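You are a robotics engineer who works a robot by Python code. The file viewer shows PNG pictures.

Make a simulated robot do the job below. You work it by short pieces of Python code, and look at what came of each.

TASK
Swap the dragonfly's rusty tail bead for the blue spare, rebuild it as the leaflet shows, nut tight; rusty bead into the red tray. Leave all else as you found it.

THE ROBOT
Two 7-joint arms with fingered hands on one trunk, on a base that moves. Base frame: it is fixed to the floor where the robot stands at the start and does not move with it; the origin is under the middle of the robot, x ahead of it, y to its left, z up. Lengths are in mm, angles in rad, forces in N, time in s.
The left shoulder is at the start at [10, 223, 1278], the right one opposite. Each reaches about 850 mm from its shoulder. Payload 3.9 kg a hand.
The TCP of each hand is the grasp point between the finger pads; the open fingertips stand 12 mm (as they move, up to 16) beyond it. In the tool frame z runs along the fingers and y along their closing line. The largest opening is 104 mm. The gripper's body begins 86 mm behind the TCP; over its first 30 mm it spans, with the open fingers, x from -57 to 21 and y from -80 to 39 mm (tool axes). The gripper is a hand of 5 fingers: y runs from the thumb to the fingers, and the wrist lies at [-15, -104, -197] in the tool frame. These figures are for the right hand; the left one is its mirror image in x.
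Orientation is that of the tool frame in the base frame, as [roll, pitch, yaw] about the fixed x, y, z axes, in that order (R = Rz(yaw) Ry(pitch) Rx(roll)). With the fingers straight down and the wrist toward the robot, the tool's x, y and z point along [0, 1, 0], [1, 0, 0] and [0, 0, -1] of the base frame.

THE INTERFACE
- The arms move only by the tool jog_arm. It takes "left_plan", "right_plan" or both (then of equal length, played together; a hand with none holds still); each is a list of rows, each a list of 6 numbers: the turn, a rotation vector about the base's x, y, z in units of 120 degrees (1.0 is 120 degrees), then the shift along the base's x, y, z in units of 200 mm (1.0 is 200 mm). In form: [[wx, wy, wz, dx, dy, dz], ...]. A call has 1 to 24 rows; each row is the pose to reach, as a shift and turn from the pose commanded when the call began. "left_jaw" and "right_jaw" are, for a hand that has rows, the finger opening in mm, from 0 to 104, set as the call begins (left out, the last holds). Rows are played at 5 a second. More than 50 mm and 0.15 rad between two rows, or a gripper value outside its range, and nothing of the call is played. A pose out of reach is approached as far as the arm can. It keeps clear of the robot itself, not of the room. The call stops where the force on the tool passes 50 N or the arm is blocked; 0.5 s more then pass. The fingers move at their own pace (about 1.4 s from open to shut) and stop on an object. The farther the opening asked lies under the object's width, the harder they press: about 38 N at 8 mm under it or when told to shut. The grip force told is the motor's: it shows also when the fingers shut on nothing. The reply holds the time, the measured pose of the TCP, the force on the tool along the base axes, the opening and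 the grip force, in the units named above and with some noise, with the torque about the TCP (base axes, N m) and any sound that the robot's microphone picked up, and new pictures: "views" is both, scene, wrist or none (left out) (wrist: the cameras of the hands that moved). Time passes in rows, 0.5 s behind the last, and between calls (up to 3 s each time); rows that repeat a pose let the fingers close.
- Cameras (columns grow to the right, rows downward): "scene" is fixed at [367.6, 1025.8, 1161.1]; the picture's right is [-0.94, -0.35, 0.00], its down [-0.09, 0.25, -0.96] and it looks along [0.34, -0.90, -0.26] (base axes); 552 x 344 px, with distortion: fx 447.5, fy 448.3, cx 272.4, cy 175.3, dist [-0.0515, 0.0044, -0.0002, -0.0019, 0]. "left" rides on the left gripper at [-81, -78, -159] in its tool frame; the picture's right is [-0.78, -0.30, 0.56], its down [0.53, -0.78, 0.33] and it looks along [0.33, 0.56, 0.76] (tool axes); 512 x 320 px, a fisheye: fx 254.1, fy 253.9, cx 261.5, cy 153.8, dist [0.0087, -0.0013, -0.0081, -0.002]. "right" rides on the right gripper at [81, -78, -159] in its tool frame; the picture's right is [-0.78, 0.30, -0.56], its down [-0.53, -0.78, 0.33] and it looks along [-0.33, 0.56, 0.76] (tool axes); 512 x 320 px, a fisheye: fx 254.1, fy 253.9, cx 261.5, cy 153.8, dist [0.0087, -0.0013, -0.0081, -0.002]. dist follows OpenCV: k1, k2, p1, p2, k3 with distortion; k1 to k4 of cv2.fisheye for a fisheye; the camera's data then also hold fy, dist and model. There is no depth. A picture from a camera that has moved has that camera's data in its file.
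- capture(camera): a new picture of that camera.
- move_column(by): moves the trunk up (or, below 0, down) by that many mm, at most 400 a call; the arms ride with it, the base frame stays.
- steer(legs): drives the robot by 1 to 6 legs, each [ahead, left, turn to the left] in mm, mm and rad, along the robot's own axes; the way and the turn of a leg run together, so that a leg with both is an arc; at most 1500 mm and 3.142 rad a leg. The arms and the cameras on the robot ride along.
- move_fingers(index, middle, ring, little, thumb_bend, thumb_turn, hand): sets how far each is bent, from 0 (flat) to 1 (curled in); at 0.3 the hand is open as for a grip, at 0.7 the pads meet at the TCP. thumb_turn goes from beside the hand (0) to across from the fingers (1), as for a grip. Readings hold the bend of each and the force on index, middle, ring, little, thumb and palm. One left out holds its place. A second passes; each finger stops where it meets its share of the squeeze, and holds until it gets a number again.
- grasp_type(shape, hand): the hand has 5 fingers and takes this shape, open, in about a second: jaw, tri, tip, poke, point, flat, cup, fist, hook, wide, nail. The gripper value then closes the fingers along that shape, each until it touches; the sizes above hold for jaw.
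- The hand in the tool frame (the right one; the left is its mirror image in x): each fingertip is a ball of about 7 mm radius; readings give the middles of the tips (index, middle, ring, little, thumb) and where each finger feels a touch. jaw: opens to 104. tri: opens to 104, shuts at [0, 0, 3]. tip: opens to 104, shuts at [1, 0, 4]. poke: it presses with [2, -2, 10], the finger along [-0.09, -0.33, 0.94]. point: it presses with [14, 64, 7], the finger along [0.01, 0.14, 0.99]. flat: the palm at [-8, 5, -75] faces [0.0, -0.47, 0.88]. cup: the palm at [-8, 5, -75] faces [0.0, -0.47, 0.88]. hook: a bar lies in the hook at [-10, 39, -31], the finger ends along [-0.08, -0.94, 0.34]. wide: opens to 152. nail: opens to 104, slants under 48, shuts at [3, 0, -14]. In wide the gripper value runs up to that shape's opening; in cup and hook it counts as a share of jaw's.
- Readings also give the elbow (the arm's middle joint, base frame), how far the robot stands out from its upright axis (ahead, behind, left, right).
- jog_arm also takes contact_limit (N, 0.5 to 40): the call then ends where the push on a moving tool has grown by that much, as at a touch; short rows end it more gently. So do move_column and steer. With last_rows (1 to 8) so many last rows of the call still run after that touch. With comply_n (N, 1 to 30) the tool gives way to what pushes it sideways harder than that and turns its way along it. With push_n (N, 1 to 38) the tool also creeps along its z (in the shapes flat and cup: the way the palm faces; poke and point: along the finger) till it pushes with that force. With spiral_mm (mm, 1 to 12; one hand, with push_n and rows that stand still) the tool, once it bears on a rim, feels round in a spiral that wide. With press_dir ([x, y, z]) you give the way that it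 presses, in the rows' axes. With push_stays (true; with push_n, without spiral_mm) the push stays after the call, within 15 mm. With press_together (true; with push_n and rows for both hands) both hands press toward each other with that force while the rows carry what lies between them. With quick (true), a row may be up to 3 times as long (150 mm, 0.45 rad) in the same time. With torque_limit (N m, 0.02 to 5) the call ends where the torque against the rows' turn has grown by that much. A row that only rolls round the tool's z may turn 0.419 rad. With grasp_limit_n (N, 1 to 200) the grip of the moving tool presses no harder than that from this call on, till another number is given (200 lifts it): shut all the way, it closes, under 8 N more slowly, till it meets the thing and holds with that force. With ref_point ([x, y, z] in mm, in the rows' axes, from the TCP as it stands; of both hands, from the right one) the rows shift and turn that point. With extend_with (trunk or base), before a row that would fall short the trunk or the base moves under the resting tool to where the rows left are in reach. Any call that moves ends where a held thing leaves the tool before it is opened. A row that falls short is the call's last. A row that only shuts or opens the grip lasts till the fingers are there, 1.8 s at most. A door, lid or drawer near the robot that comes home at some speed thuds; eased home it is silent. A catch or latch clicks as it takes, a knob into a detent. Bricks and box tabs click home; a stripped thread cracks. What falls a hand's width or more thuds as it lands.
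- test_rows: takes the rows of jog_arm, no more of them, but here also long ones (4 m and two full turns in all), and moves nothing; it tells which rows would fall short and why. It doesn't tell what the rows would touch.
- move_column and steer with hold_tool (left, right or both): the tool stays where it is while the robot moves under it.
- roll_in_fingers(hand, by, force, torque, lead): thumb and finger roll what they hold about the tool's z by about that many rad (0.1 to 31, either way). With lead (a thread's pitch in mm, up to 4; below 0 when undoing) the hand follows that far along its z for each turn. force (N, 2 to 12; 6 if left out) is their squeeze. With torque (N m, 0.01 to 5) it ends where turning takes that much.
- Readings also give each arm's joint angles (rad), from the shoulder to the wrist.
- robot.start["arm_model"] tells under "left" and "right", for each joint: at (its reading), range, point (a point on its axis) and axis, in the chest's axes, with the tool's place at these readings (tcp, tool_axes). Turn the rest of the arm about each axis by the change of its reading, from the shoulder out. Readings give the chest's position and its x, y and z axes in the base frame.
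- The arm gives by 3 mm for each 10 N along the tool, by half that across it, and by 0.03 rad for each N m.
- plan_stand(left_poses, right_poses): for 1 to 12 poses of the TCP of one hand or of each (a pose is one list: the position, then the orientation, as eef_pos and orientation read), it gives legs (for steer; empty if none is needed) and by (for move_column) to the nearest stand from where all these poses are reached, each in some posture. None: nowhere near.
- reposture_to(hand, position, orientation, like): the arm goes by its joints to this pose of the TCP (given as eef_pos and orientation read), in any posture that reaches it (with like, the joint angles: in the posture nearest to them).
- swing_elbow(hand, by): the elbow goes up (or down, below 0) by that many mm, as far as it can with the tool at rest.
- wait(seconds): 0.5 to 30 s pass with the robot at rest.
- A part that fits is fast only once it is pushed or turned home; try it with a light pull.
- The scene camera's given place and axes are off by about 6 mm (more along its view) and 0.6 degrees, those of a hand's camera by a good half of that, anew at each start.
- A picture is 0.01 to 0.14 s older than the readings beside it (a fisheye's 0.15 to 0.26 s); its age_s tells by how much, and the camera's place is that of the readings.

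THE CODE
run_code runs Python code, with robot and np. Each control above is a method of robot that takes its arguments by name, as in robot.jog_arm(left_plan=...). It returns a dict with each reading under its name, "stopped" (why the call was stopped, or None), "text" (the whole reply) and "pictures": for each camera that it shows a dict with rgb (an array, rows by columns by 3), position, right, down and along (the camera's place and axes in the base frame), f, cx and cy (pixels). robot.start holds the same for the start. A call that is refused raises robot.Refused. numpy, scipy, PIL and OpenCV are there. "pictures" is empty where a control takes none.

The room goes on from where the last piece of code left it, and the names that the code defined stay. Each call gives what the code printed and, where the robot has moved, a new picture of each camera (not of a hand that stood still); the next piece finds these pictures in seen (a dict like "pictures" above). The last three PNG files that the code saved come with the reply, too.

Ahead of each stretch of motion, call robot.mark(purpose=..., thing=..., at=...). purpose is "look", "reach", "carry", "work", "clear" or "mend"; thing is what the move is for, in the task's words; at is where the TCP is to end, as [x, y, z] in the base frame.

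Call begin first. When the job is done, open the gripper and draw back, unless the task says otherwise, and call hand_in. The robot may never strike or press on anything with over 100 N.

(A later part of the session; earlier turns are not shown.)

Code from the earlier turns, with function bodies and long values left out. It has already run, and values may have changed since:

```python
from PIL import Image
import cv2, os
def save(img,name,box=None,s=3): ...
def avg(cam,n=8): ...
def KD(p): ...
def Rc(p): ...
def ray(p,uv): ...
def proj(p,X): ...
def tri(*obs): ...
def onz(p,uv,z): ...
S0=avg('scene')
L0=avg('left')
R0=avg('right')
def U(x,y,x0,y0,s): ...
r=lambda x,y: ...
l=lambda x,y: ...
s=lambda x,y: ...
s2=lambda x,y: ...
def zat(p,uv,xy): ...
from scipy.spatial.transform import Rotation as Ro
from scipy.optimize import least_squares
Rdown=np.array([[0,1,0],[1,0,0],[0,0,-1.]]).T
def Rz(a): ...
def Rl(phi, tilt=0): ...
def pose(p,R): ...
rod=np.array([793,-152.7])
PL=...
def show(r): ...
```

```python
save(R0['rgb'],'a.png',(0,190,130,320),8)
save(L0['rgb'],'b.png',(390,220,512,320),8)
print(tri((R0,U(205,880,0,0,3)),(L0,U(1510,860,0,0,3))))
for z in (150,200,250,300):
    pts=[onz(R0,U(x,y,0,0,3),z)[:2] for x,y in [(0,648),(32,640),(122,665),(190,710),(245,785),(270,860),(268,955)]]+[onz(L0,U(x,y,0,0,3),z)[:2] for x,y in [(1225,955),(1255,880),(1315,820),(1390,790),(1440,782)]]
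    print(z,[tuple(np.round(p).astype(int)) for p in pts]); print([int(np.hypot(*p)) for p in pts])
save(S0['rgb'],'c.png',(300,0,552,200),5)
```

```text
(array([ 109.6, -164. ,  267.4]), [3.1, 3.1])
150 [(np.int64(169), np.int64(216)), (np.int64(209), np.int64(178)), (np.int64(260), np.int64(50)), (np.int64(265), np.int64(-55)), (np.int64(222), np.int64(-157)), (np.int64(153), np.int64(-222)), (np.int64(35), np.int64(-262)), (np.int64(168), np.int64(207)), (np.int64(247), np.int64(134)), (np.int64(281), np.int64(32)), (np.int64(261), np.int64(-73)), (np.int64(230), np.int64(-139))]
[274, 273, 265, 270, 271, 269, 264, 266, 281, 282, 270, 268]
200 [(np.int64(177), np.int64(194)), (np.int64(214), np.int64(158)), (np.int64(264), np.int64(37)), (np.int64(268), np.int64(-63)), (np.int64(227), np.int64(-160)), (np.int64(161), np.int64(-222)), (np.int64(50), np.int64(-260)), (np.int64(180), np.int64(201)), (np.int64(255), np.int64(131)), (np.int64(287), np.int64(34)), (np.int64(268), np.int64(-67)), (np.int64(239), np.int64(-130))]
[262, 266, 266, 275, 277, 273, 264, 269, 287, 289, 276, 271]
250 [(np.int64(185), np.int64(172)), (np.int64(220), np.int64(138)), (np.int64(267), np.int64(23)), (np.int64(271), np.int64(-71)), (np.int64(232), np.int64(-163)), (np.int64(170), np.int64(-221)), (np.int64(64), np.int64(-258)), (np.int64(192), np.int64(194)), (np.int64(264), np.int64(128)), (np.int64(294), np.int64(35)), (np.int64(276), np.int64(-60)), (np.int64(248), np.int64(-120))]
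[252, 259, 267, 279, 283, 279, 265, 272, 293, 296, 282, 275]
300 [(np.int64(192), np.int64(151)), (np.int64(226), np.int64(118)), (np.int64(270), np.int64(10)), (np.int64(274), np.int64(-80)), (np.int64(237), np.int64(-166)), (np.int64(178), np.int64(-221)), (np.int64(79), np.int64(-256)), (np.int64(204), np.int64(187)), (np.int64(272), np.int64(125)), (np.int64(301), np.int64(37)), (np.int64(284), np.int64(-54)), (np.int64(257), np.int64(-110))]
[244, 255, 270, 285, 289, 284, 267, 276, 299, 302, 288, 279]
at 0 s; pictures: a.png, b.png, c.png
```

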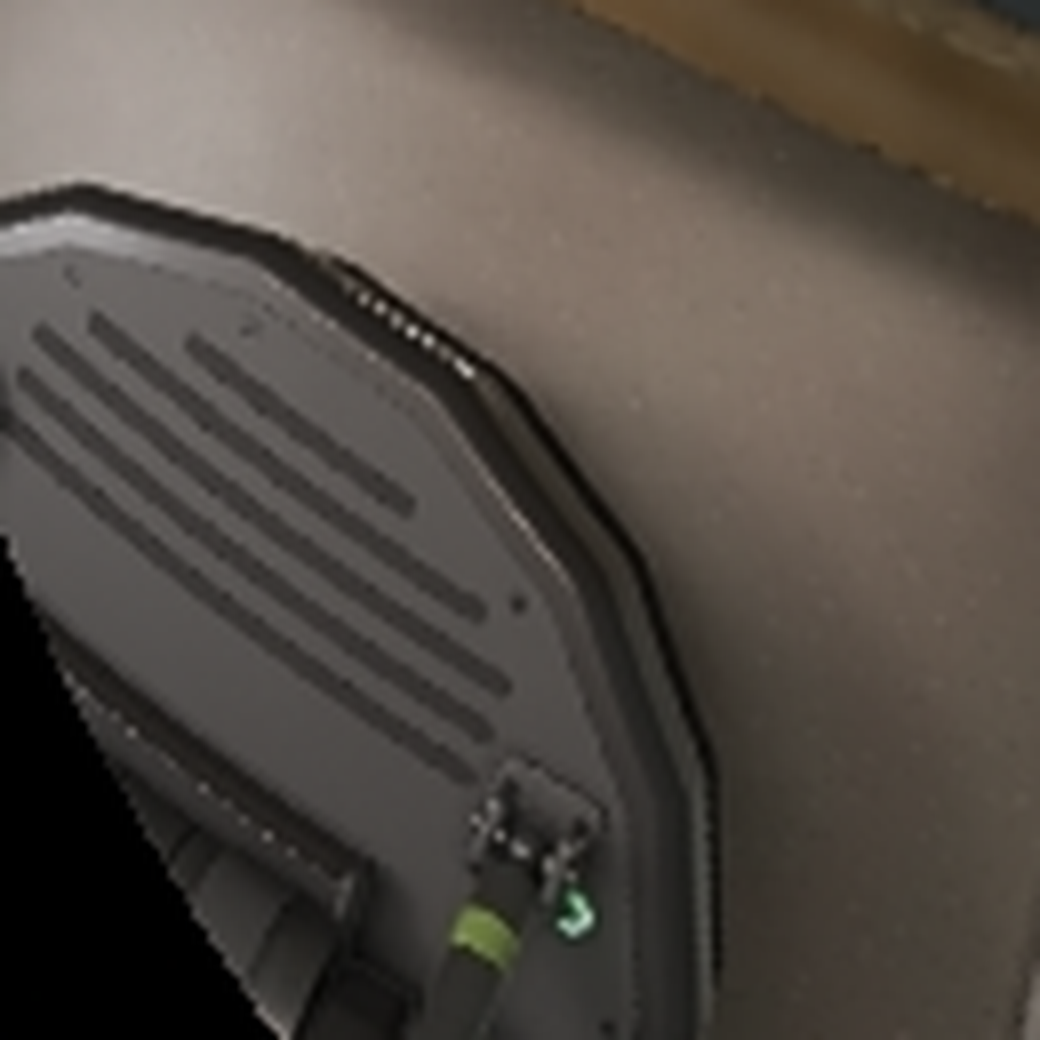

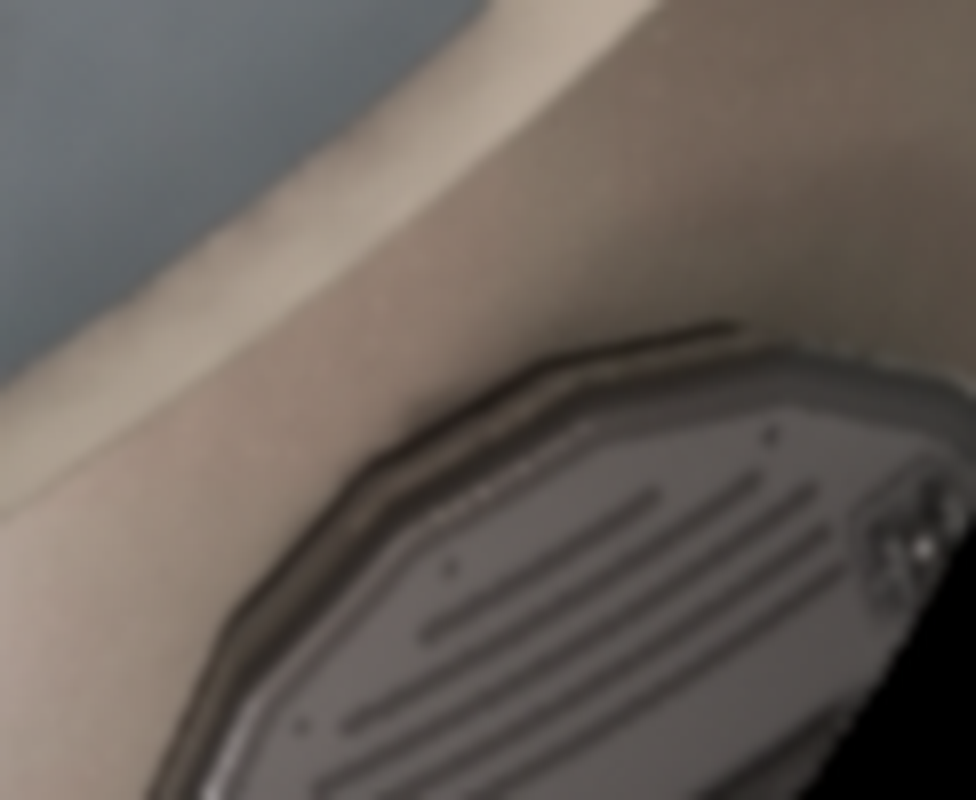

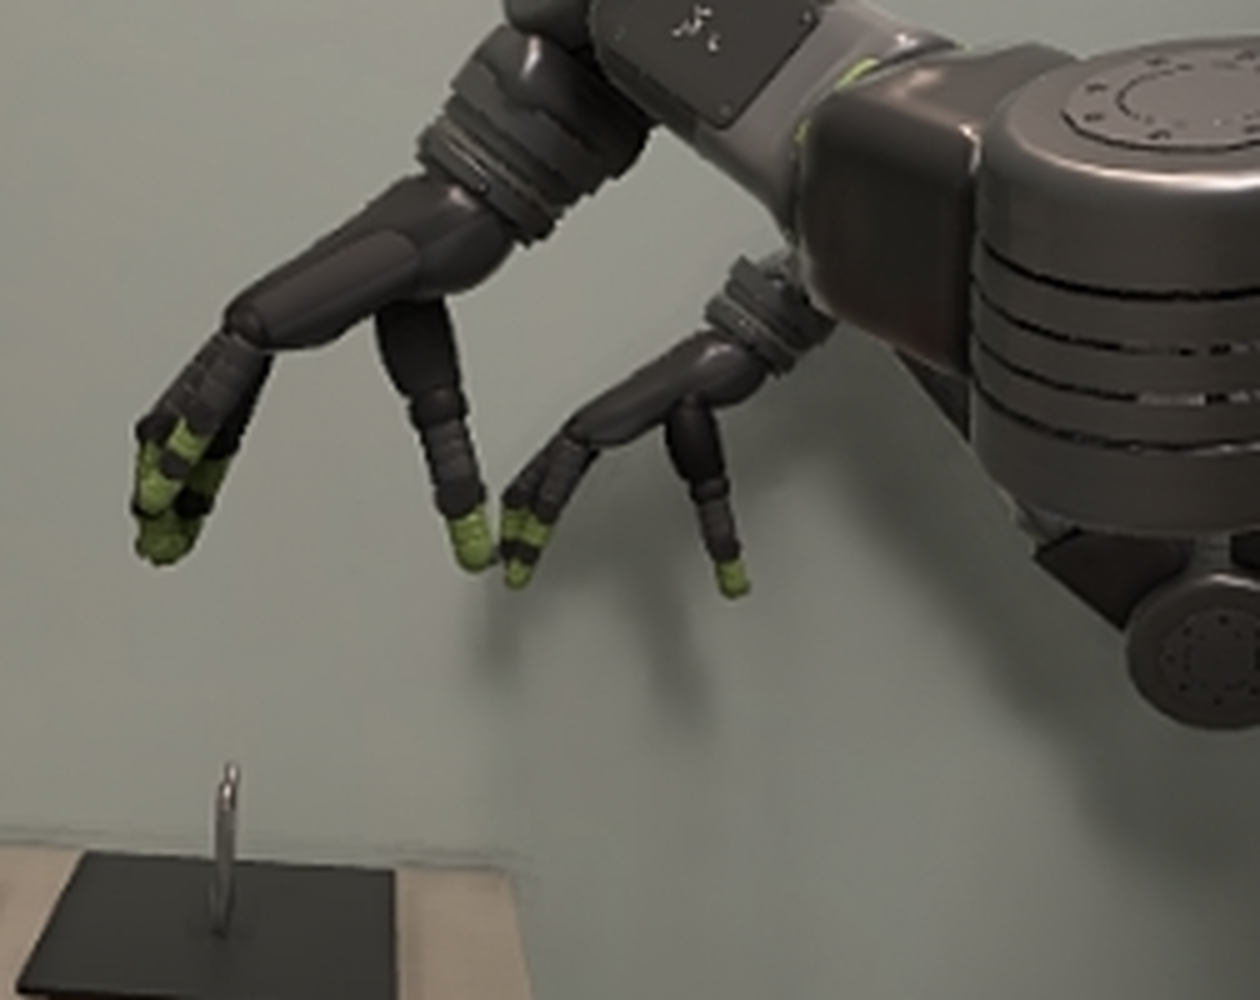

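```python
AM=robot.start['arm_model']
def fk(h,q):
    m=AM[h];R=np.eye(3);t=np.zeros(3);pts=[]
    for a,p,ax,qq in zip(m['at'],m['point'],m['axis'],q):
        p=np.array(p);ax=np.array(ax)/np.linalg.norm(ax)
        pts.append(R@p+t)
        Ri=Ro.from_rotvec(ax*(qq-a)).as_matrix()
        t=t+R@(p-Ri@p);R=R@Ri
    return R@np.array(m['tcp'])+t,R@np.array(m['tool_axes']).T,pts
def ik(h,p,R,stand,q0=None,w=0.3):
    x,y,hd,dz=stand;Rb=Rz(hd);c=np.array([x,y,0])+Rb@np.array([-28.6,0,1276.5+dz])
    pc=Rb.T@(np.array(p)-c);Rcq=Rb.T@R
    rg=np.array(AM[h]['range']);q0=np.array(AM[h]['at'] if q0 is None else q0)
    def f(q):
        t,Rr,_=fk(h,q)
        return np.r_[t-pc,200*Ro.from_matrix(Rr@Rcq.T).as_rotvec(),w*(q-q0)]
    s=least_squares(f,q0,bounds=(rg[:,0]+.03,rg[:,1]-.03))
    e=np.linalg.norm(f(s.x)[:6]);el=c+Rb@fk(h,s.x)[2][3]
    return s.x,e,el
def Rr(phi,pitch=0): return Rz(phi)@Ro.from_euler('y',-pitch,degrees=True).as_matrix()@Rdown
keys={'nut':([*rod,1003],Rl(8)),'nut+':([*rod,1050],Rl(8)),'legs':([*rod,954],Rl(-70)),'legs2':([*rod,954],Rl(85)),'rust':([*rod,862],Rl(8,30)),'rust+':([*rod,1030],Rl(8,30)),'peg1':([700,220,845],Rl(8)),'peg2':([665,484,845],Rl(8)),'spare':([493,110,812],Rl(8,30)),'mat':([650,80,812],Rl(8,30)),'tray':([940,25,818],Rl(40,30))}
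for st in [(135,10,-25,0),(135,-10,-30,0),(135,0,-28,-80)]:
    print(st)
    for k,(p,R) in keys.items():
        q,e,el=ik('left',p,R,st);print('  ',k,np.round(q,2).tolist(),round(e,1),el.round())
    q,e,el=ik('right',[590,-215,960],Rr(-10,40),st);print('  R',np.round(q,2).tolist(),round(e,1),el.round())
```

```text
(135, 10, -25, 0)
   nut [1.24, 0.17, -1.14, 0.93, 0.48, -1.45, 1.25] 0.0 [ 537.  110. 1181.]
   nut+ [1.31, 0.18, -1.12, 0.97, 0.51, -1.53, 1.22] 0.0 [ 543.  110. 1203.]
   legs [1.13, 0.24, -0.82, 0.71, 1.16, -1.05, -0.58] 0.0 [ 535.  140. 1153.]
   legs2 [1.33, -0.25, -0.52, 0.13, -0.07, -1.64, 2.21] 56.3 [ 482.   -4. 1219.]
   rust [0.83, 0.31, -0.94, 1.03, 0.28, -0.8, 1.53] 0.0 [ 493.  182. 1071.]
   rust+ [1.02, 0.41, -0.9, 1.35, 0.46, -1.19, 1.47] 0.0 [ 530.  202. 1127.]
   peg1 [0.57, 1.21, -1.12, 1.79, 0.42, -1.01, 1.51] 0.0 [ 437.  446. 1170.]
   peg2 [0.81, 1.65, -1.73, 1.52, 0.37, -0.23, 1.64] 0.0 [ 372.  508. 1279.]
   spare [0.12, 1.17, -1.25, 2.17, -0.48, -0.98, 2.47] 0.0 [ 384.  465. 1133.]
   mat [0.03, 0.85, -0.57, 1.81, 0.12, -0.73, 1.64] 0.0 [ 361.  414. 1053.]
   tray [1.05, 0.18, -1.04, 0.13, 0.3, -0.47, 1.82] 13.5 [ 517.  125. 1125.]
  R [0.03, -0.13, -0.36, 1.87, -0.22, -0.6, 0.09] 0.0 [  96. -162.  954.]
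(135, -10, -30, 0)
   nut [1.18, 0.37, -1.09, 1.16, 0.48, -1.54, 1.3] 0.0 [ 559.  120. 1168.]
   nut+ [1.25, 0.38, -1.07, 1.19, 0.52, -1.62, 1.26] 0.0 [ 566.  119. 1189.]
   legs [1.04, 0.46, -0.83, 0.96, 1.19, -1.07, -0.47] 0.0 [ 552.  159. 1138.]
   legs2 [1.33, -0.14, -0.59, 0.13, 0.03, -1.7, 2.2] 35.1 [ 502.  -30. 1216.]
   rust [0.73, 0.47, -0.87, 1.2, 0.27, -0.85, 1.57] 0.0 [ 504.  191. 1063.]
   rust+ [0.94, 0.59, -0.83, 1.51, 0.48, -1.23, 1.51] 0.0 [ 543.  207. 1122.]
   peg1 [0.57, 1.38, -1.25, 1.84, 0.39, -0.91, 1.68] 0.0 [ 457.  429. 1213.]
   peg2 [1.38, 1.79, -2.29, 1.49, 0.49, -0.16, 1.45] 0.0 [ 365.  488. 1275.]
   spare [0.17, 1.28, -1.44, 2.19, -0.6, -1.04, 2.72] 0.0 [ 429.  434. 1167.]
   mat [-0.27, 0.73, -0.16, 1.86, 0.2, -0.71, 1.39] 0.0 [ 324.  389. 1035.]
   tray [0.95, 0.42, -0.99, 0.43, 0.29, -0.6, 1.87] 0.0 [ 535.  152. 1107.]
  R [0.04, -0.19, -0.45, 1.81, -0.26, -0.58, 0.09] 0.0 [  95. -162.  958.]
(135, 0, -28, -80)
   nut [1.33, 0.29, -1.08, 1.1, 0.54, -1.63, 1.22] 0.0 [ 561.  114. 1131.]
   nut+ [1.41, 0.28, -1.06, 1.09, 0.57, -1.69, 1.19] 0.0 [ 564.  109. 1157.]
   legs [1.18, 0.4, -0.82, 0.96, 1.18, -1.2, -0.41] 0.0 [ 559.  159. 1094.]
   legs2 [1.47, -0.17, -1.04, 0.13, 0.49, -1.79, 2.17] 37.9 [ 497.  -22. 1176.]
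   rust [0.85, 0.47, -0.89, 1.32, 0.37, -1.03, 1.53] 0.0 [ 518.  203. 1010.]
   rust+ [1.11, 0.52, -0.83, 1.48, 0.56, -1.37, 1.46] 0.0 [ 555.  198. 1080.]
   peg1 [0.75, 1.44, -1.21, 1.98, 0.59, -1.06, 1.51] 0.0 [ 441.  455. 1157.]
   peg2 [0.91, 1.89, -1.69, 1.67, 0.96, -0.27, 1.02] 0.0 [ 337.  505. 1247.]
   spare [0.33, 1.41, -1.46, 2.44, -0.41, -1.09, 2.55] 0.0 [ 422.  463. 1129.]
   mat [0.31, 1.25, -0.94, 2.06, 0.15, -0.81, 2.07] 0.0 [ 435.  440. 1088.]
   tray [0.97, 0.5, -0.91, 0.76, 0.3, -0.88, 1.8] 0.0 [ 537.  202. 1041.]
  R [0.18, -0.11, -0.5, 1.99, -0.25, -0.88, 0.2] 0.0 [ 128. -197.  881.]
at 0 s; pictures: none, as the robot has not moved
```

```python
def Rof(r,h): return Ro.from_euler('xyz',r[h+'_orientation']).as_matrix()
# hand camera mounts from start data
MNT={}
for h,p in (('left',L0),('right',R0)):
    Rt=Rof(robot.start,h);t=np.array(robot.start[h+'_eef_pos'])
    MNT[h]=(Rt.T@(p['position']-t),Rt.T@Rc(p));print(h,MNT[h][0],(MNT[h][1]*100).round(1).T.tolist())
def camat(h,p,R):
    c=dict(L0 if h=='left' else R0);c['position']=np.array(p)+R@MNT[h][0];M=R@MNT[h][1]
    c['right'],c['down'],c['along']=M.T;return c
im=cv2.resize(R0['rgb'],None,fx=3,fy=3)
for i,(p,ph,pi) in enumerate([([560,-235,960],-10,40),([560,-235,950],-20,40),([570,-240,950],-15,30),([570,-240,960],-25,35)]):
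    c=camat('right',p,Rr(ph,pi));uv=proj(c,[[*rod,z] for z in (812,862,950,1005,1060)]+[[781,-57,930],[805,-250,930]])
    print(c['position'],uv.round().tolist())
    for u in uv: cv2.circle(im,tuple((u*3).astype(int)),6,[(255,0,0),(0,255,0),(0,0,255),(255,255,0)][i],-1)
Image.fromarray(im).save('a.png')
```

```text
left [ -82.1  -81.1 -158.2] [[-77.5, -29.5, 55.8], [53.5, -77.6, 33.3], [33.5, 55.7, 76.0]]
right [  81.5  -77.8 -159.3] [[-77.7, 29.7, -55.5], [-53.4, -77.7, 33.3], [-33.3, 55.5, 76.2]]
[ 414.6 -126.6 1032. ] [[131.0, 154.0], [144.0, 130.0], [173.0, 84.0], [194.0, 53.0], [217.0, 23.0], [111.0, 63.0], [217.0, 124.0]]
[ 435.7 -103.  1022. ] [[110.0, 143.0], [123.0, 117.0], [153.0, 66.0], [176.0, 33.0], [200.0, 0.0], [86.0, 48.0], [199.0, 106.0]]
[ 449.1 -123.2 1049. ] [[132.0, 126.0], [145.0, 101.0], [175.0, 52.0], [198.0, 18.0], [224.0, -15.0], [106.0, 34.0], [223.0, 93.0]]
[ 463.9 -100.6 1045.8] [[99.0, 138.0], [111.0, 111.0], [140.0, 58.0], [163.0, 22.0], [189.0, -15.0], [67.0, 44.0], [190.0, 96.0]]
at 0 s; pictures: a.png
```

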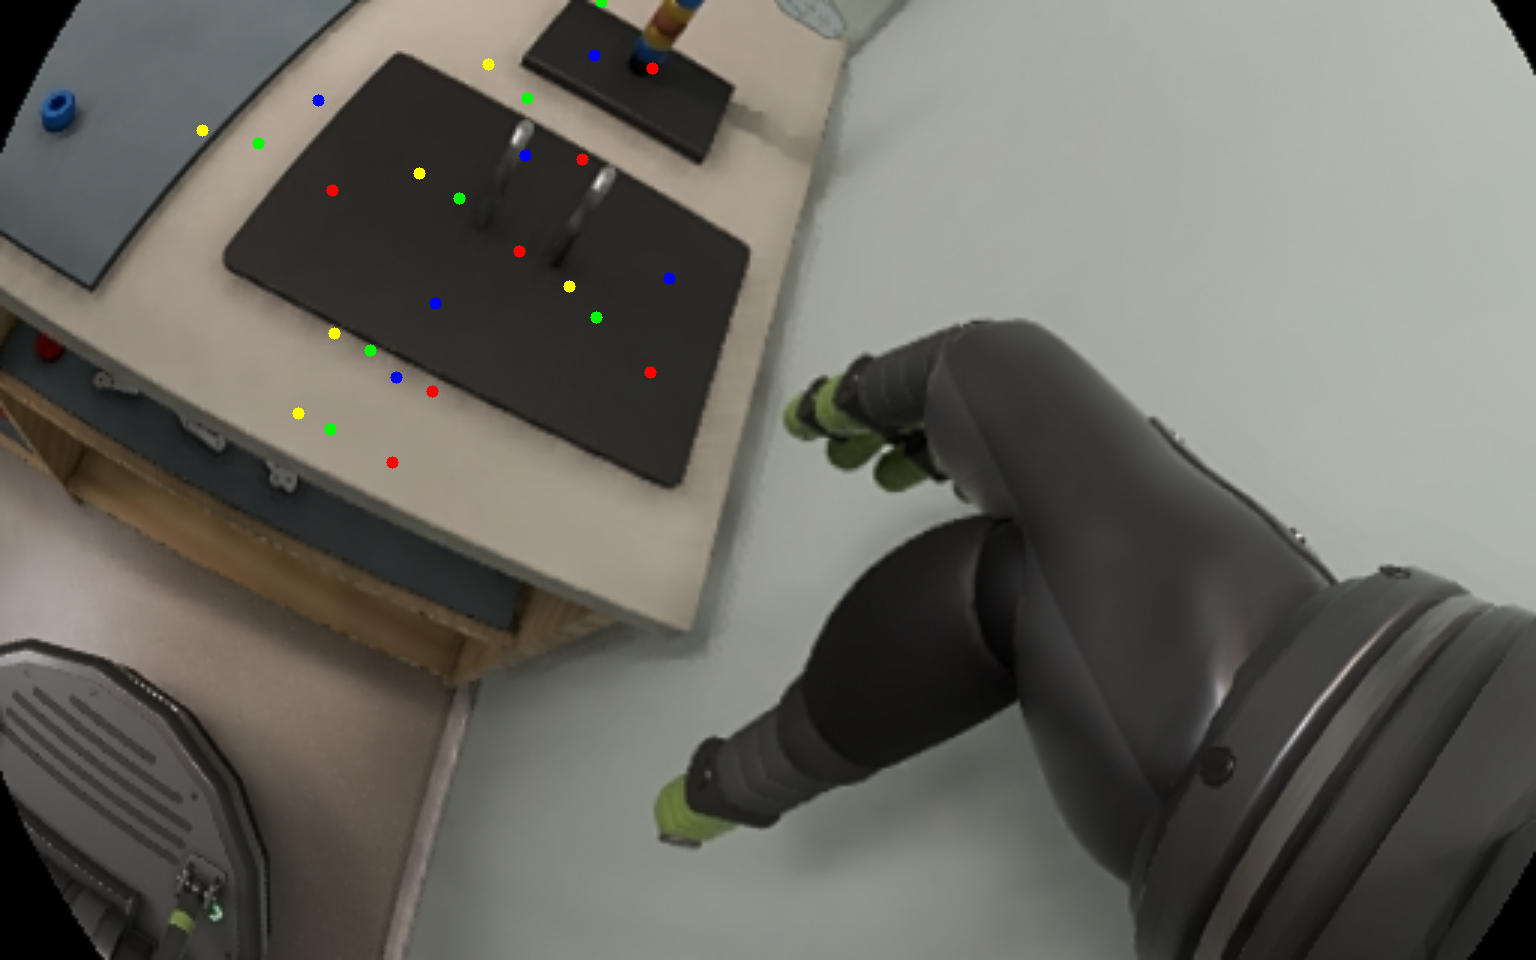

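```python
from scipy.spatial.transform import Slerp
r_=robot.capture(camera='left');print(r_.keys(),r_['text'])
for i in range(4):
    p=robot.capture(camera='left')['pictures']['left'];print(p['position'],(p['along']*1000))
ST={'last':robot.start}
def cur(h,r=None):
    r=r or ST['last'];return np.array(r[h+'_eef_pos'],float),Rof(r,h)
def row(p0,R0_,p,R):
    return list(Ro.from_matrix(R@R0_.T).as_rotvec()/np.radians(120))+list((np.array(p)-p0)/200)
def path(p0,R0_,wps,step=35,astep=0.12,ease=True,blend=0):
    """wps: list of (p,R); returns list of (p,R) samples along the polyline, eased at both ends"""
    Ps=[np.array(p0,float)]+[np.array(w[0],float) for w in wps];Rs=[R0_]+[w[1] for w in wps]
    c=[0]
    for i in range(1,len(Ps)):
        st=wps[i-1][2] if len(wps[i-1])>2 else step
        c.append(c[-1]+max(np.linalg.norm(Ps[i]-Ps[i-1])/st,Ro.from_matrix(Rs[i]@Rs[i-1].T).magnitude()/astep,1e-6))
    T=c[-1]
    if ease and T>1.5:
        n=int(np.ceil(T+1));w=np.ones(n);w[0]=w[-1]=0.5
    else:
        n=max(1,int(np.ceil(T-1e-6)));w=np.ones(n)
    ts=np.minimum(np.cumsum(w)/w.sum()*T,T)
    sl=Slerp(c,Ro.from_matrix(Rs));Pa=np.array(Ps)
    return [(np.array([np.interp(t,c,Pa[:,k]) for k in range(3)]),sl(t).as_matrix()) for t in ts]
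def rows_for(h,wps,p0=None,R0_=None,**k):
    if p0 is None: p0,R0_=cur(h)
    return [row(p0,R0_,p,R) for p,R in path(p0,R0_,wps,**k)]
def rep(r,h='left',full=False):
    if h+'_eef_pos' in r: ST['last']=r
    if full: print(r['text']);return
    e=np.degrees(r[h+'_orientation'])
    print('t',r['time_s'],'stop',r['stopped'],'|',h,r[h+'_eef_pos'],e.round(1),'F',r[h+'_ft_force'],'M',r[h+'_moment'],'gap',r[h+'_finger_gap'],'grip',r[h+'_gripper_force'],'ff',r[h+'_finger forces'])
    extra=[l for l in r['text'].split('\n') if not l.startswith(('left_','right_','time_s','trunk','robot x','stands','chest'))]
    if extra: print('   ',extra)
tuck=([504,41,965],Rr(20,40))
rw=rows_for('right',[tuck]);print(len(rw))
print(robot.test_rows(right_plan=rw)['text'])
```

```text
dict_keys(['stopped', 'text', 'taken', 'pictures']) taken
[ 423.6   66.1 1219.2] [ 555.2  333.7 -762. ]
[ 423.6   66.1 1219.2] [ 555.2  333.7 -762. ]
[ 423.6   66.1 1219.2] [ 555.2  333.7 -762. ]
[ 423.6   66.1 1219.2] [ 555.2  333.7 -762. ]
12
every row is in reach
right fingertips at the last pose, as now bent (base frame): [[544.0, 64.0, 1001.0], [551.0, 48.0, 1001.0], [555.0, 31.0, 1004.0], [547.0, 12.0, 1017.0], [462.0, 27.0, 927.0]]
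at 0 s; pictures: scene
```

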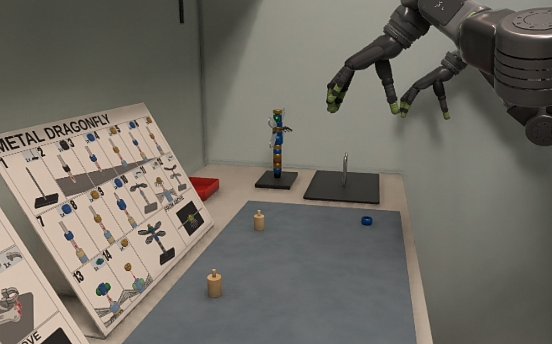

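```python
robot.mark(purpose="clear",thing="right hand away from the wall before driving up to the dragonfly",at=[504,41,965])
r=robot.jog_arm(right_plan=rw);rep(r,'right',True)
```

```text
time_s: 3.8
left_eef_pos: [503.1, 148.7, 1060.2]
left_orientation: [-3.139, 0.002, 1.571]
left_ft_force: [0.1, -0.5, -0.2]
left_moment: [0.02, 0.0, 0.01]
left_finger_gap: 103.7
left_gripper_force: 0.0
left_shape: jaw
left_bend: [0.3, 0.3, 0.3, 0.3, 0.3, 0.97]
left_finger forces: [0.0, 0.1, 0.0, 0.0, 0.1, 0.0]
left_fingertips: [[-5.8, 58.6, 3.8], [11.3, 59.2, 4.0], [27.9, 59.9, -0.1], [43.1, 57.3, -19.2], [0.2, -58.7, 2.3]]
left_joint angles: [1.096, 0.665, -1.026, 1.929, 0.721, -1.587, 1.011]
left_elbow: [254.2, 412.7, 1164.3]
right_eef_pos: [503.0, 40.6, 968.4]
right_orientation: [2.442, 0.004, 1.921]
right_ft_force: [-0.6, 0.2, 1.0]
right_moment: [0.03, 0.01, 0.02]
right_finger_gap: 103.7
right_gripper_force: 0.1
right_shape: jaw
right_bend: [0.3, 0.3, 0.3, 0.3, 0.3, 0.97]
right_finger forces: [0.0, 0.1, 0.0, 0.0, 0.0, 0.0]
right_fingertips: [[6.1, 58.0, 3.1], [-10.7, 58.8, 4.3], [-28.4, 58.8, -0.8], [-43.5, 57.0, -18.6], [0.3, -59.4, 2.5]]
right_joint angles: [0.293, 0.162, -0.789, 1.82, -0.44, -0.75, 0.745]
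right_elbow: [118.7, -262.7, 972.0]
right joints allow a turn about the tool's z of: [0.349, -1.745]
trunk travel left (down, up): [-391.0, 0.0]
robot x, y, heading: [-1.4, -0.9, 0.004]
stands out: [579.0, 299.0, 488.0, 328.0]
chest position: [-27.7, 0.5, 1277.5]
chest axes: [[1.0, 0.0, -0.0012], [0.0, 1.0, -0.0008], [0.0012, 0.0008, 1.0]]
at 4 s; pictures: scene, right
```

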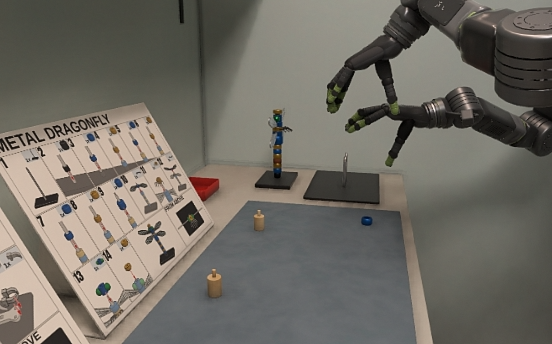

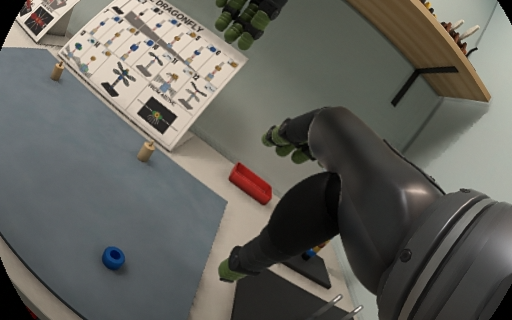

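```python
R1=avg('right',12)
def view(p,target,up=(0,0,1),fov=20,size=(1000,1000)):
    z=np.array(target,float)-p['position'];z/=np.linalg.norm(z);x=np.cross(z,up);x/=np.linalg.norm(x);y=np.cross(z,x)
    f=size[0]/2/np.tan(np.radians(fov/2))
    u,v=np.meshgrid(np.arange(size[0])-size[0]/2+.5,np.arange(size[1])-size[1]/2+.5)
    d=u[...,None]*x+v[...,None]*y+f*z
    uv=proj(p,p['position']+d.reshape(-1,3)).reshape(size[1],size[0],2).astype(np.float32)
    im=cv2.remap(p['rgb'],uv[...,0],uv[...,1],cv2.INTER_LANCZOS4)
    return dict(rgb=im,position=p['position'],right=x,down=y,along=z,f=f,fy=f,cx=size[0]/2-.5,cy=size[1]/2-.5,dist=np.zeros(5),model='radial')
def plane(p,O,ex,ey,w,h,s):
    u,v=np.meshgrid(np.arange(int(w*s))/s,np.arange(int(h*s))/s)
    X=np.array(O)+u[...,None]*ex+v[...,None]*ey
    uv=proj(p,X.reshape(-1,3)).reshape(*u.shape,2).astype(np.float32)
    return cv2.remap(p['rgb'],uv[...,0],uv[...,1],cv2.INTER_LANCZOS4)
BR=np.array([805.5,219.6,803]);BL=np.array([750,626,803]);TR=np.array([951.8,238.1,1063.4])
ex=(BR-BL)/np.linalg.norm(BR-BL);ey=(BR-TR)/np.linalg.norm(BR-TR)
O=TR-ex*430-ey*10
Image.fromarray(plane(R1,O,ex,ey,445,320,3)).save('a.png')
Image.fromarray(plane(S0,O,ex,ey,445,320,3)).save('b.png')
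b=tri((S0,(182,22)),(R1,(393,104)));print(b)
top=zat(R1,(417,70),b[0][:2]);print(top, onz(R1,(455,68),top[2]),onz(R1,(490,101),top[2]),onz(R1,(365,0),top[2]))
save(R1['rgb'],'c.png',(0,30,280,300),5)
```

```text
(array([1084.4, -148.6, 1247. ]), [0.8, 0.8])
[1085.6 -144.1 1389.2] [ 894.4 -170.8 1389.2] [ 854.1 -289.1 1389.2] [ 964.2  111.7 1389.2]
at 4 s; pictures: a.png, b.png, c.png
```

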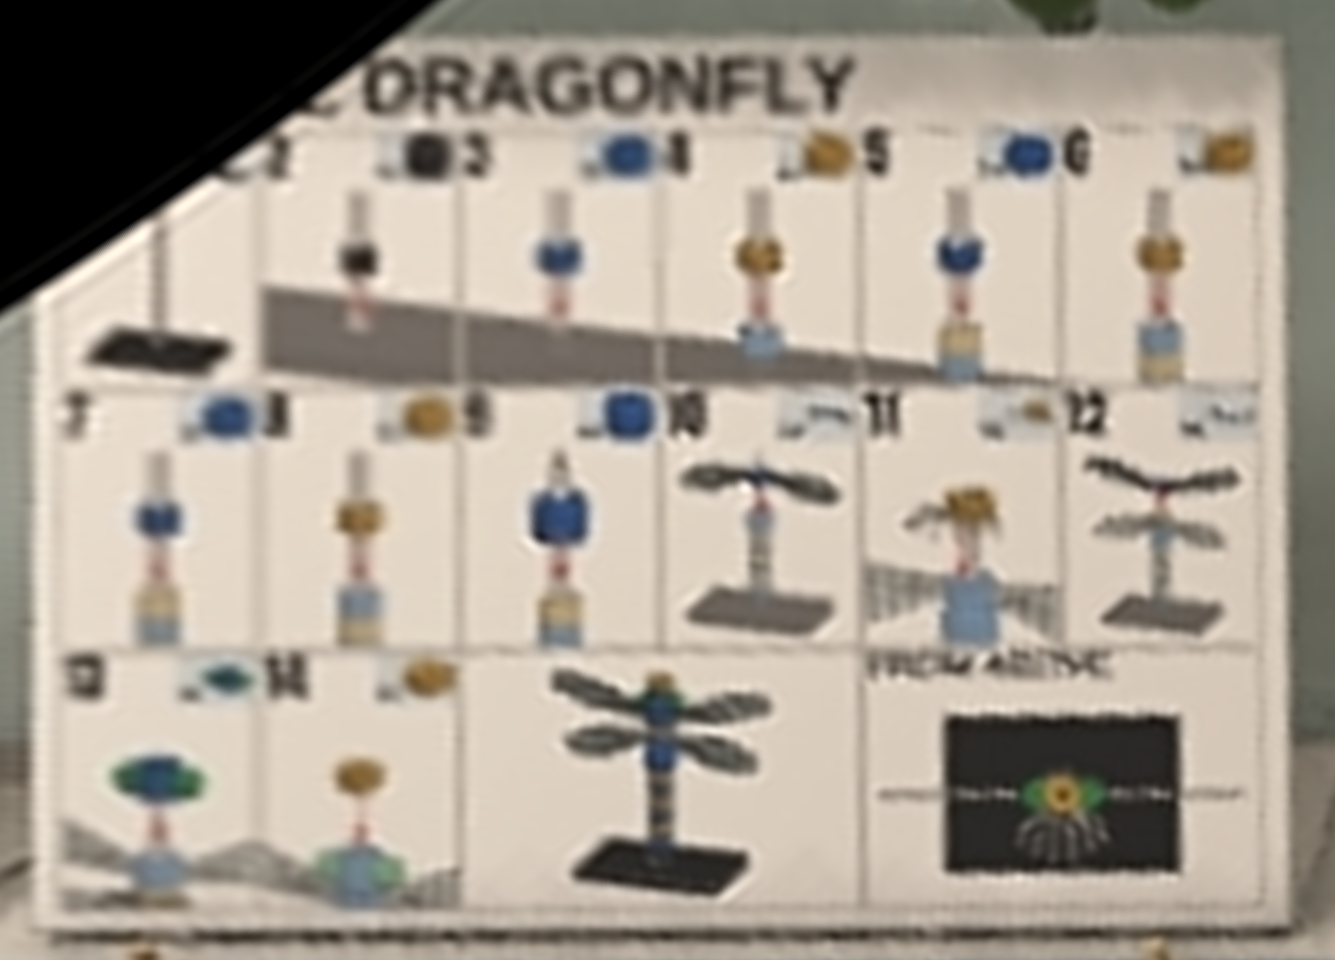

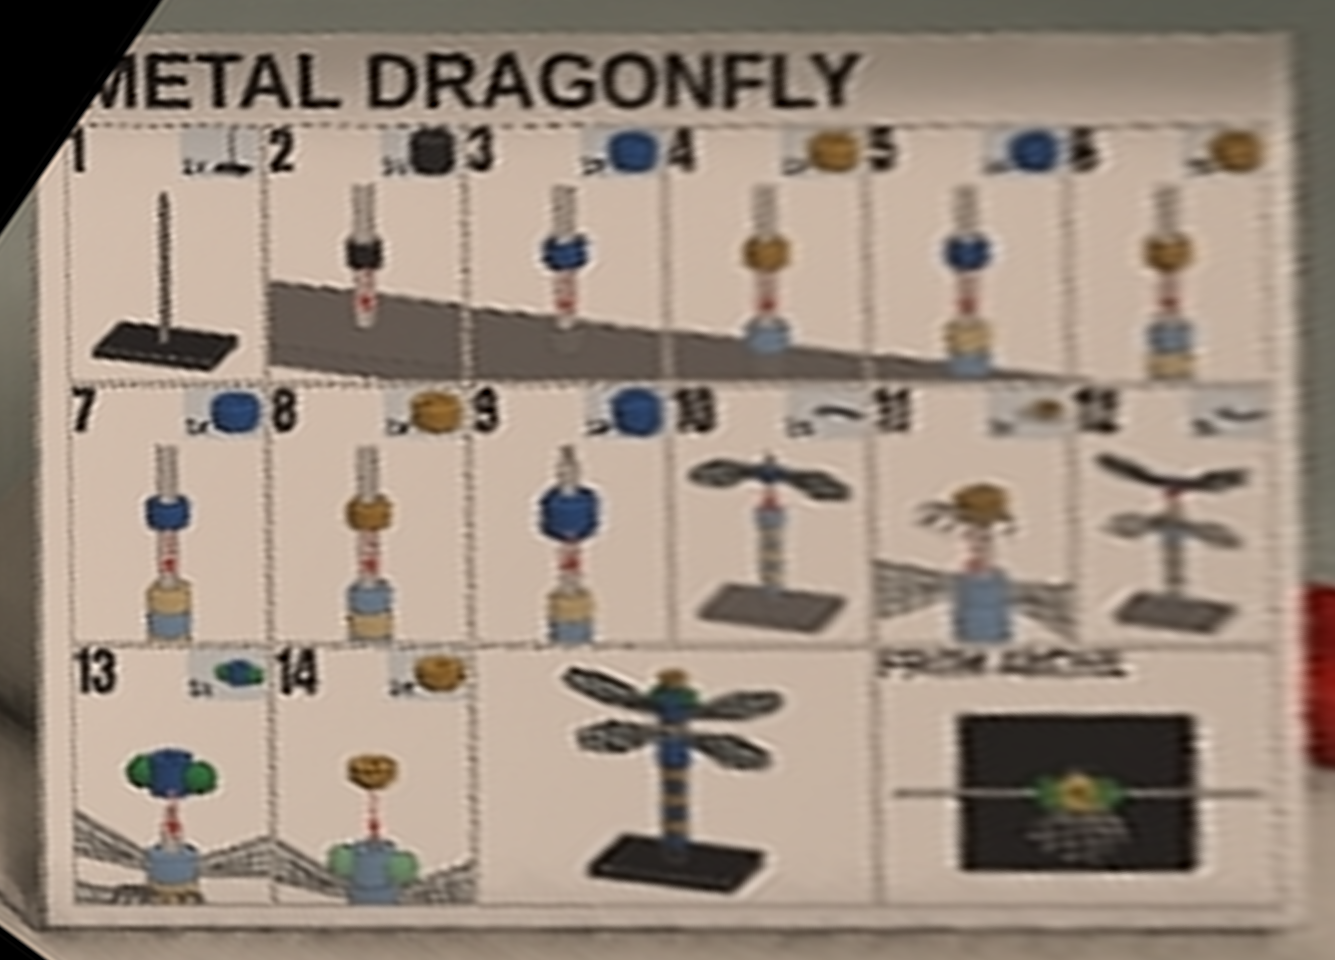

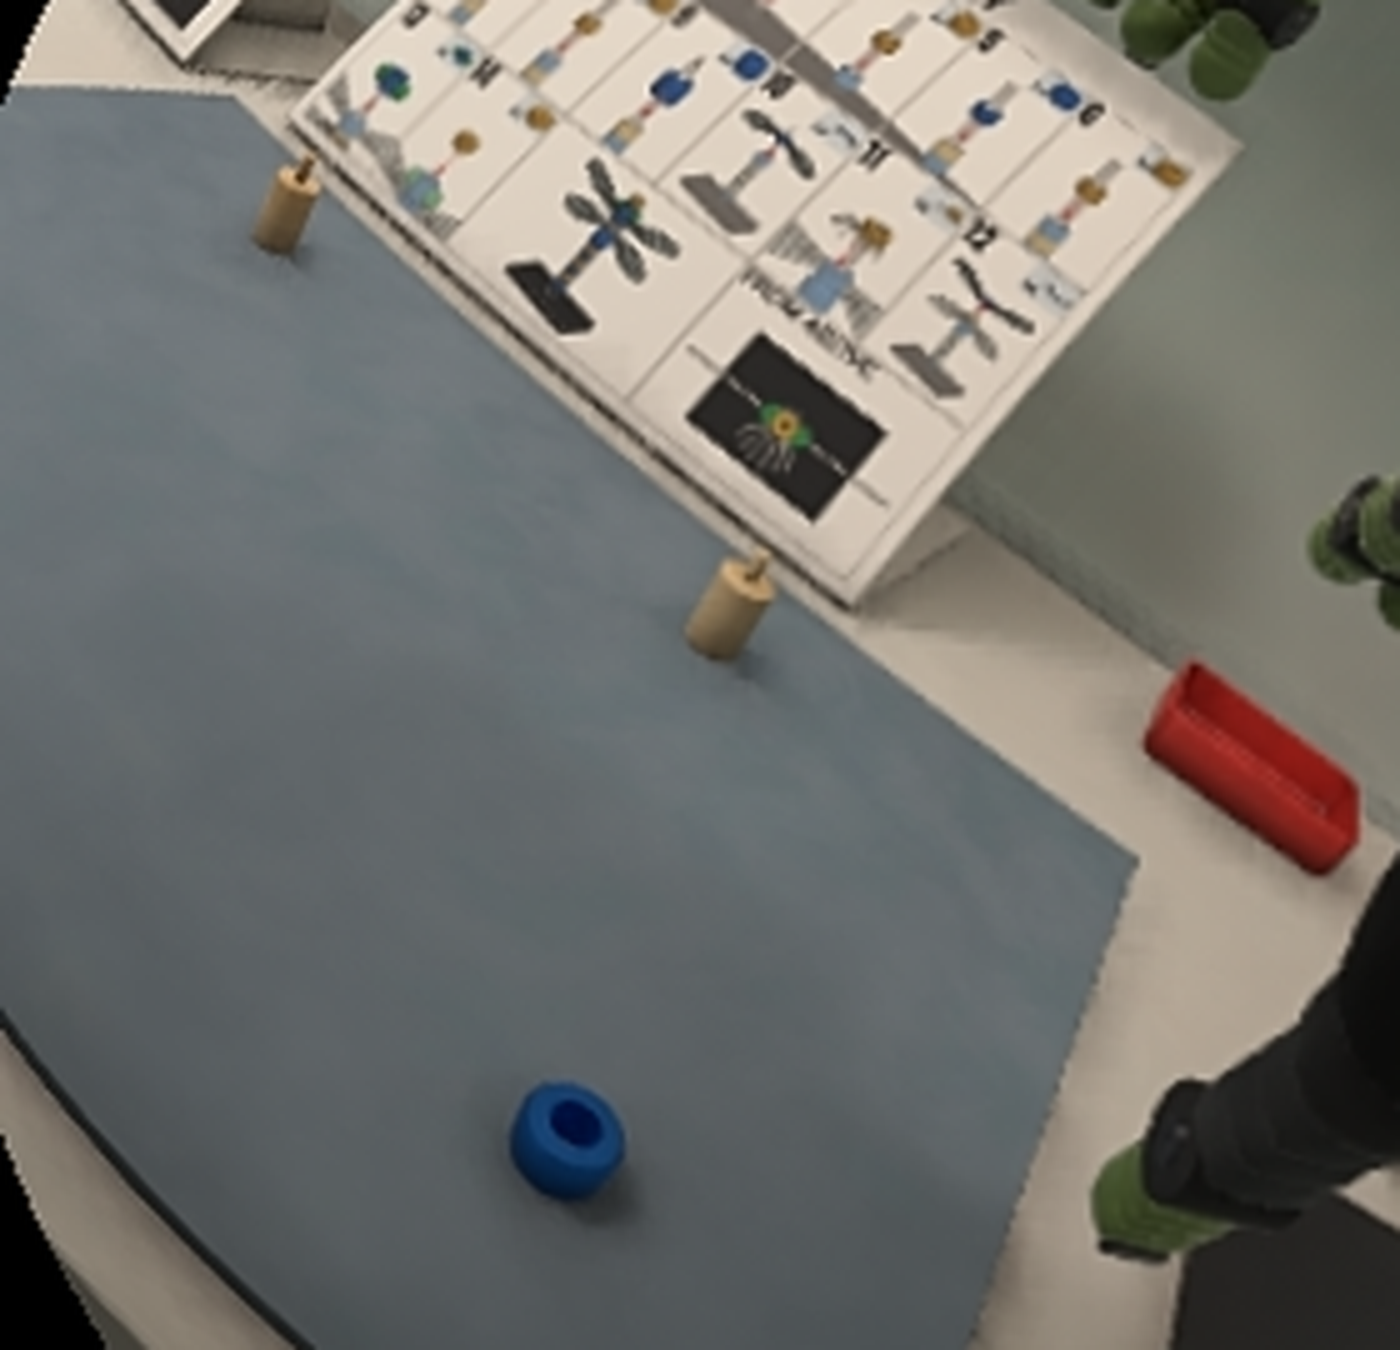

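```python
robot.mark(purpose="reach",thing="dragonfly's nut (drive up to the table)",at=[644,-139,1060])
r=robot.steer(legs=[[136,21,-0.527]]);rep(r,'left',True)
```

```text
time_s: 5.7
left_eef_pos: [642.6, -135.4, 1062.6]
left_orientation: [-3.14, 0.0, 1.047]
left_ft_force: [-0.5, 0.2, 0.1]
left_moment: [0.02, 0.03, 0.0]
left_finger_gap: 103.7
left_gripper_force: 0.1
left_shape: jaw
left_bend: [0.3, 0.3, 0.3, 0.3, 0.3, 0.97]
left_finger forces: [0.0, 0.0, 0.0, 0.0, 0.1, 0.0]
left_fingertips: [[-5.8, 58.6, 3.8], [11.3, 59.2, 4.0], [27.9, 59.9, -0.1], [43.1, 57.3, -19.2], [0.2, -58.7, 2.3]]
left_joint angles: [1.096, 0.667, -1.026, 1.934, 0.721, -1.588, 1.012]
left_elbow: [560.6, 216.9, 1165.4]
right_eef_pos: [590.0, -227.4, 967.0]
right_orientation: [2.44, 0.005, 1.401]
right_ft_force: [0.1, 0.3, 0.9]
right_moment: [-0.01, 0.01, -0.06]
right_finger_gap: 103.7
right_gripper_force: 0.1
right_shape: jaw
right_bend: [0.3, 0.3, 0.3, 0.3, 0.3, 0.97]
right_finger forces: [0.0, 0.0, 0.0, 0.1, 0.1, 0.1]
right_fingertips: [[6.1, 58.0, 3.1], [-10.7, 58.8, 4.3], [-28.4, 58.8, -0.8], [-43.5, 57.0, -18.6], [0.3, -59.4, 2.5]]
right_joint angles: [0.29, 0.162, -0.791, 1.826, -0.442, -0.752, 0.745]
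right_elbow: [104.5, -297.5, 968.6]
trunk travel left (down, up): [-392.0, 0.0]
robot x, y, heading: [136.1, -12.8, -0.526]
stands out: [577.0, 300.0, 489.0, 328.0]
chest position: [109.3, 2.1, 1276.3]
chest axes: [[0.8665, -0.4991, 0.0001], [0.4991, 0.8665, -0.001], [0.0005, 0.0009, 1.0]]
at 6 s; pictures: scene, right, left
```

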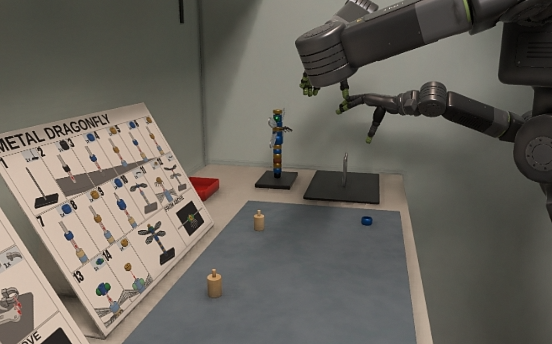

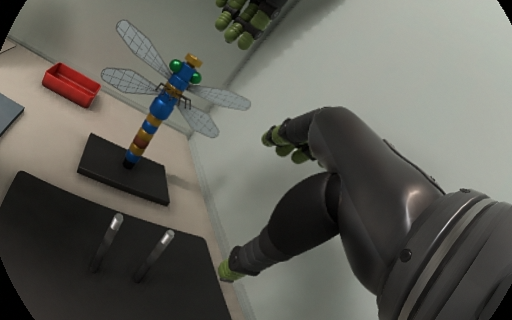

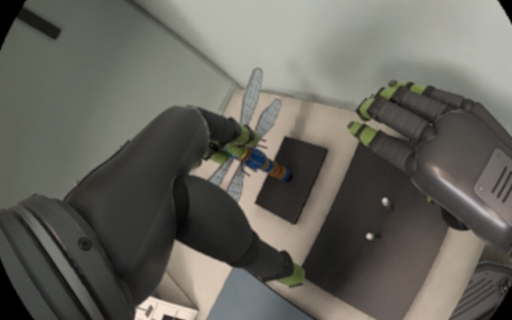

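```python
robot.mark(purpose="reach",thing="nut",at=[793,-153,1003])
r=robot.grasp_type(shape='tip',hand='left');rep(r,'left',True)
R2=avg('right',12);L2=avg('left',8);S2=avg('scene',8)
V2=view(R2,[793,-153,915],fov=40,size=(1200,1200));Image.fromarray(V2['rgb']).save('a.png')
V3=view(R2,[793,-153,965],fov=16,size=(1000,1100));Image.fromarray(V3['rgb']).save('b.png')
save(L2['rgb'],'c.png',(150,50,380,290),5)
```

```text
time_s: 6.6
left_eef_pos: [643.9, -137.1, 1061.0]
left_orientation: [-3.139, 0.0, 1.047]
left_ft_force: [0.6, -0.1, 0.6]
left_moment: [0.0, 0.03, -0.01]
left_finger_gap: 103.0
left_gripper_force: 0.0
left_shape: tip
left_bend: [0.31, 0.9, 0.92, 0.92, 0.3, 0.97]
left_finger forces: [0.1, 0.1, 0.0, 0.1, 0.1, 0.0]
left_fingertips: [[-1.1, 57.3, 2.9], [8.7, -4.0, -42.7], [25.0, -7.0, -50.5], [36.8, -9.0, -56.6], [0.2, -58.7, 2.3]]
left_joint angles: [1.096, 0.665, -1.026, 1.929, 0.721, -1.587, 1.011]
left_elbow: [558.9, 216.8, 1164.8]
right_eef_pos: [590.6, -229.7, 965.4]
right_orientation: [2.443, 0.003, 1.4]
right_ft_force: [0.2, -0.3, 0.0]
right_moment: [0.01, -0.04, -0.02]
right_finger_gap: 103.7
right_gripper_force: 0.0
right_shape: jaw
right_bend: [0.3, 0.3, 0.3, 0.3, 0.3, 0.97]
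right_finger forces: [0.0, 0.0, 0.0, 0.0, 0.0, 0.0]
right_fingertips: [[6.1, 58.0, 3.1], [-10.7, 58.8, 4.3], [-28.4, 58.8, -0.8], [-43.5, 57.0, -18.6], [0.3, -59.4, 2.5]]
right_joint angles: [0.291, 0.162, -0.789, 1.824, -0.442, -0.75, 0.745]
right_elbow: [104.5, -297.5, 968.6]
trunk travel left (down, up): [-392.0, 0.0]
robot x, y, heading: [136.1, -12.8, -0.526]
stands out: [570.0, 299.0, 488.0, 328.0]
chest position: [110.4, 0.5, 1277.0]
chest axes: [[0.8666, -0.499, -0.0013], [0.499, 0.8666, -0.0008], [0.0015, 0.0001, 1.0]]
at 7 s; pictures: scene, a.png, b.png, c.png
```

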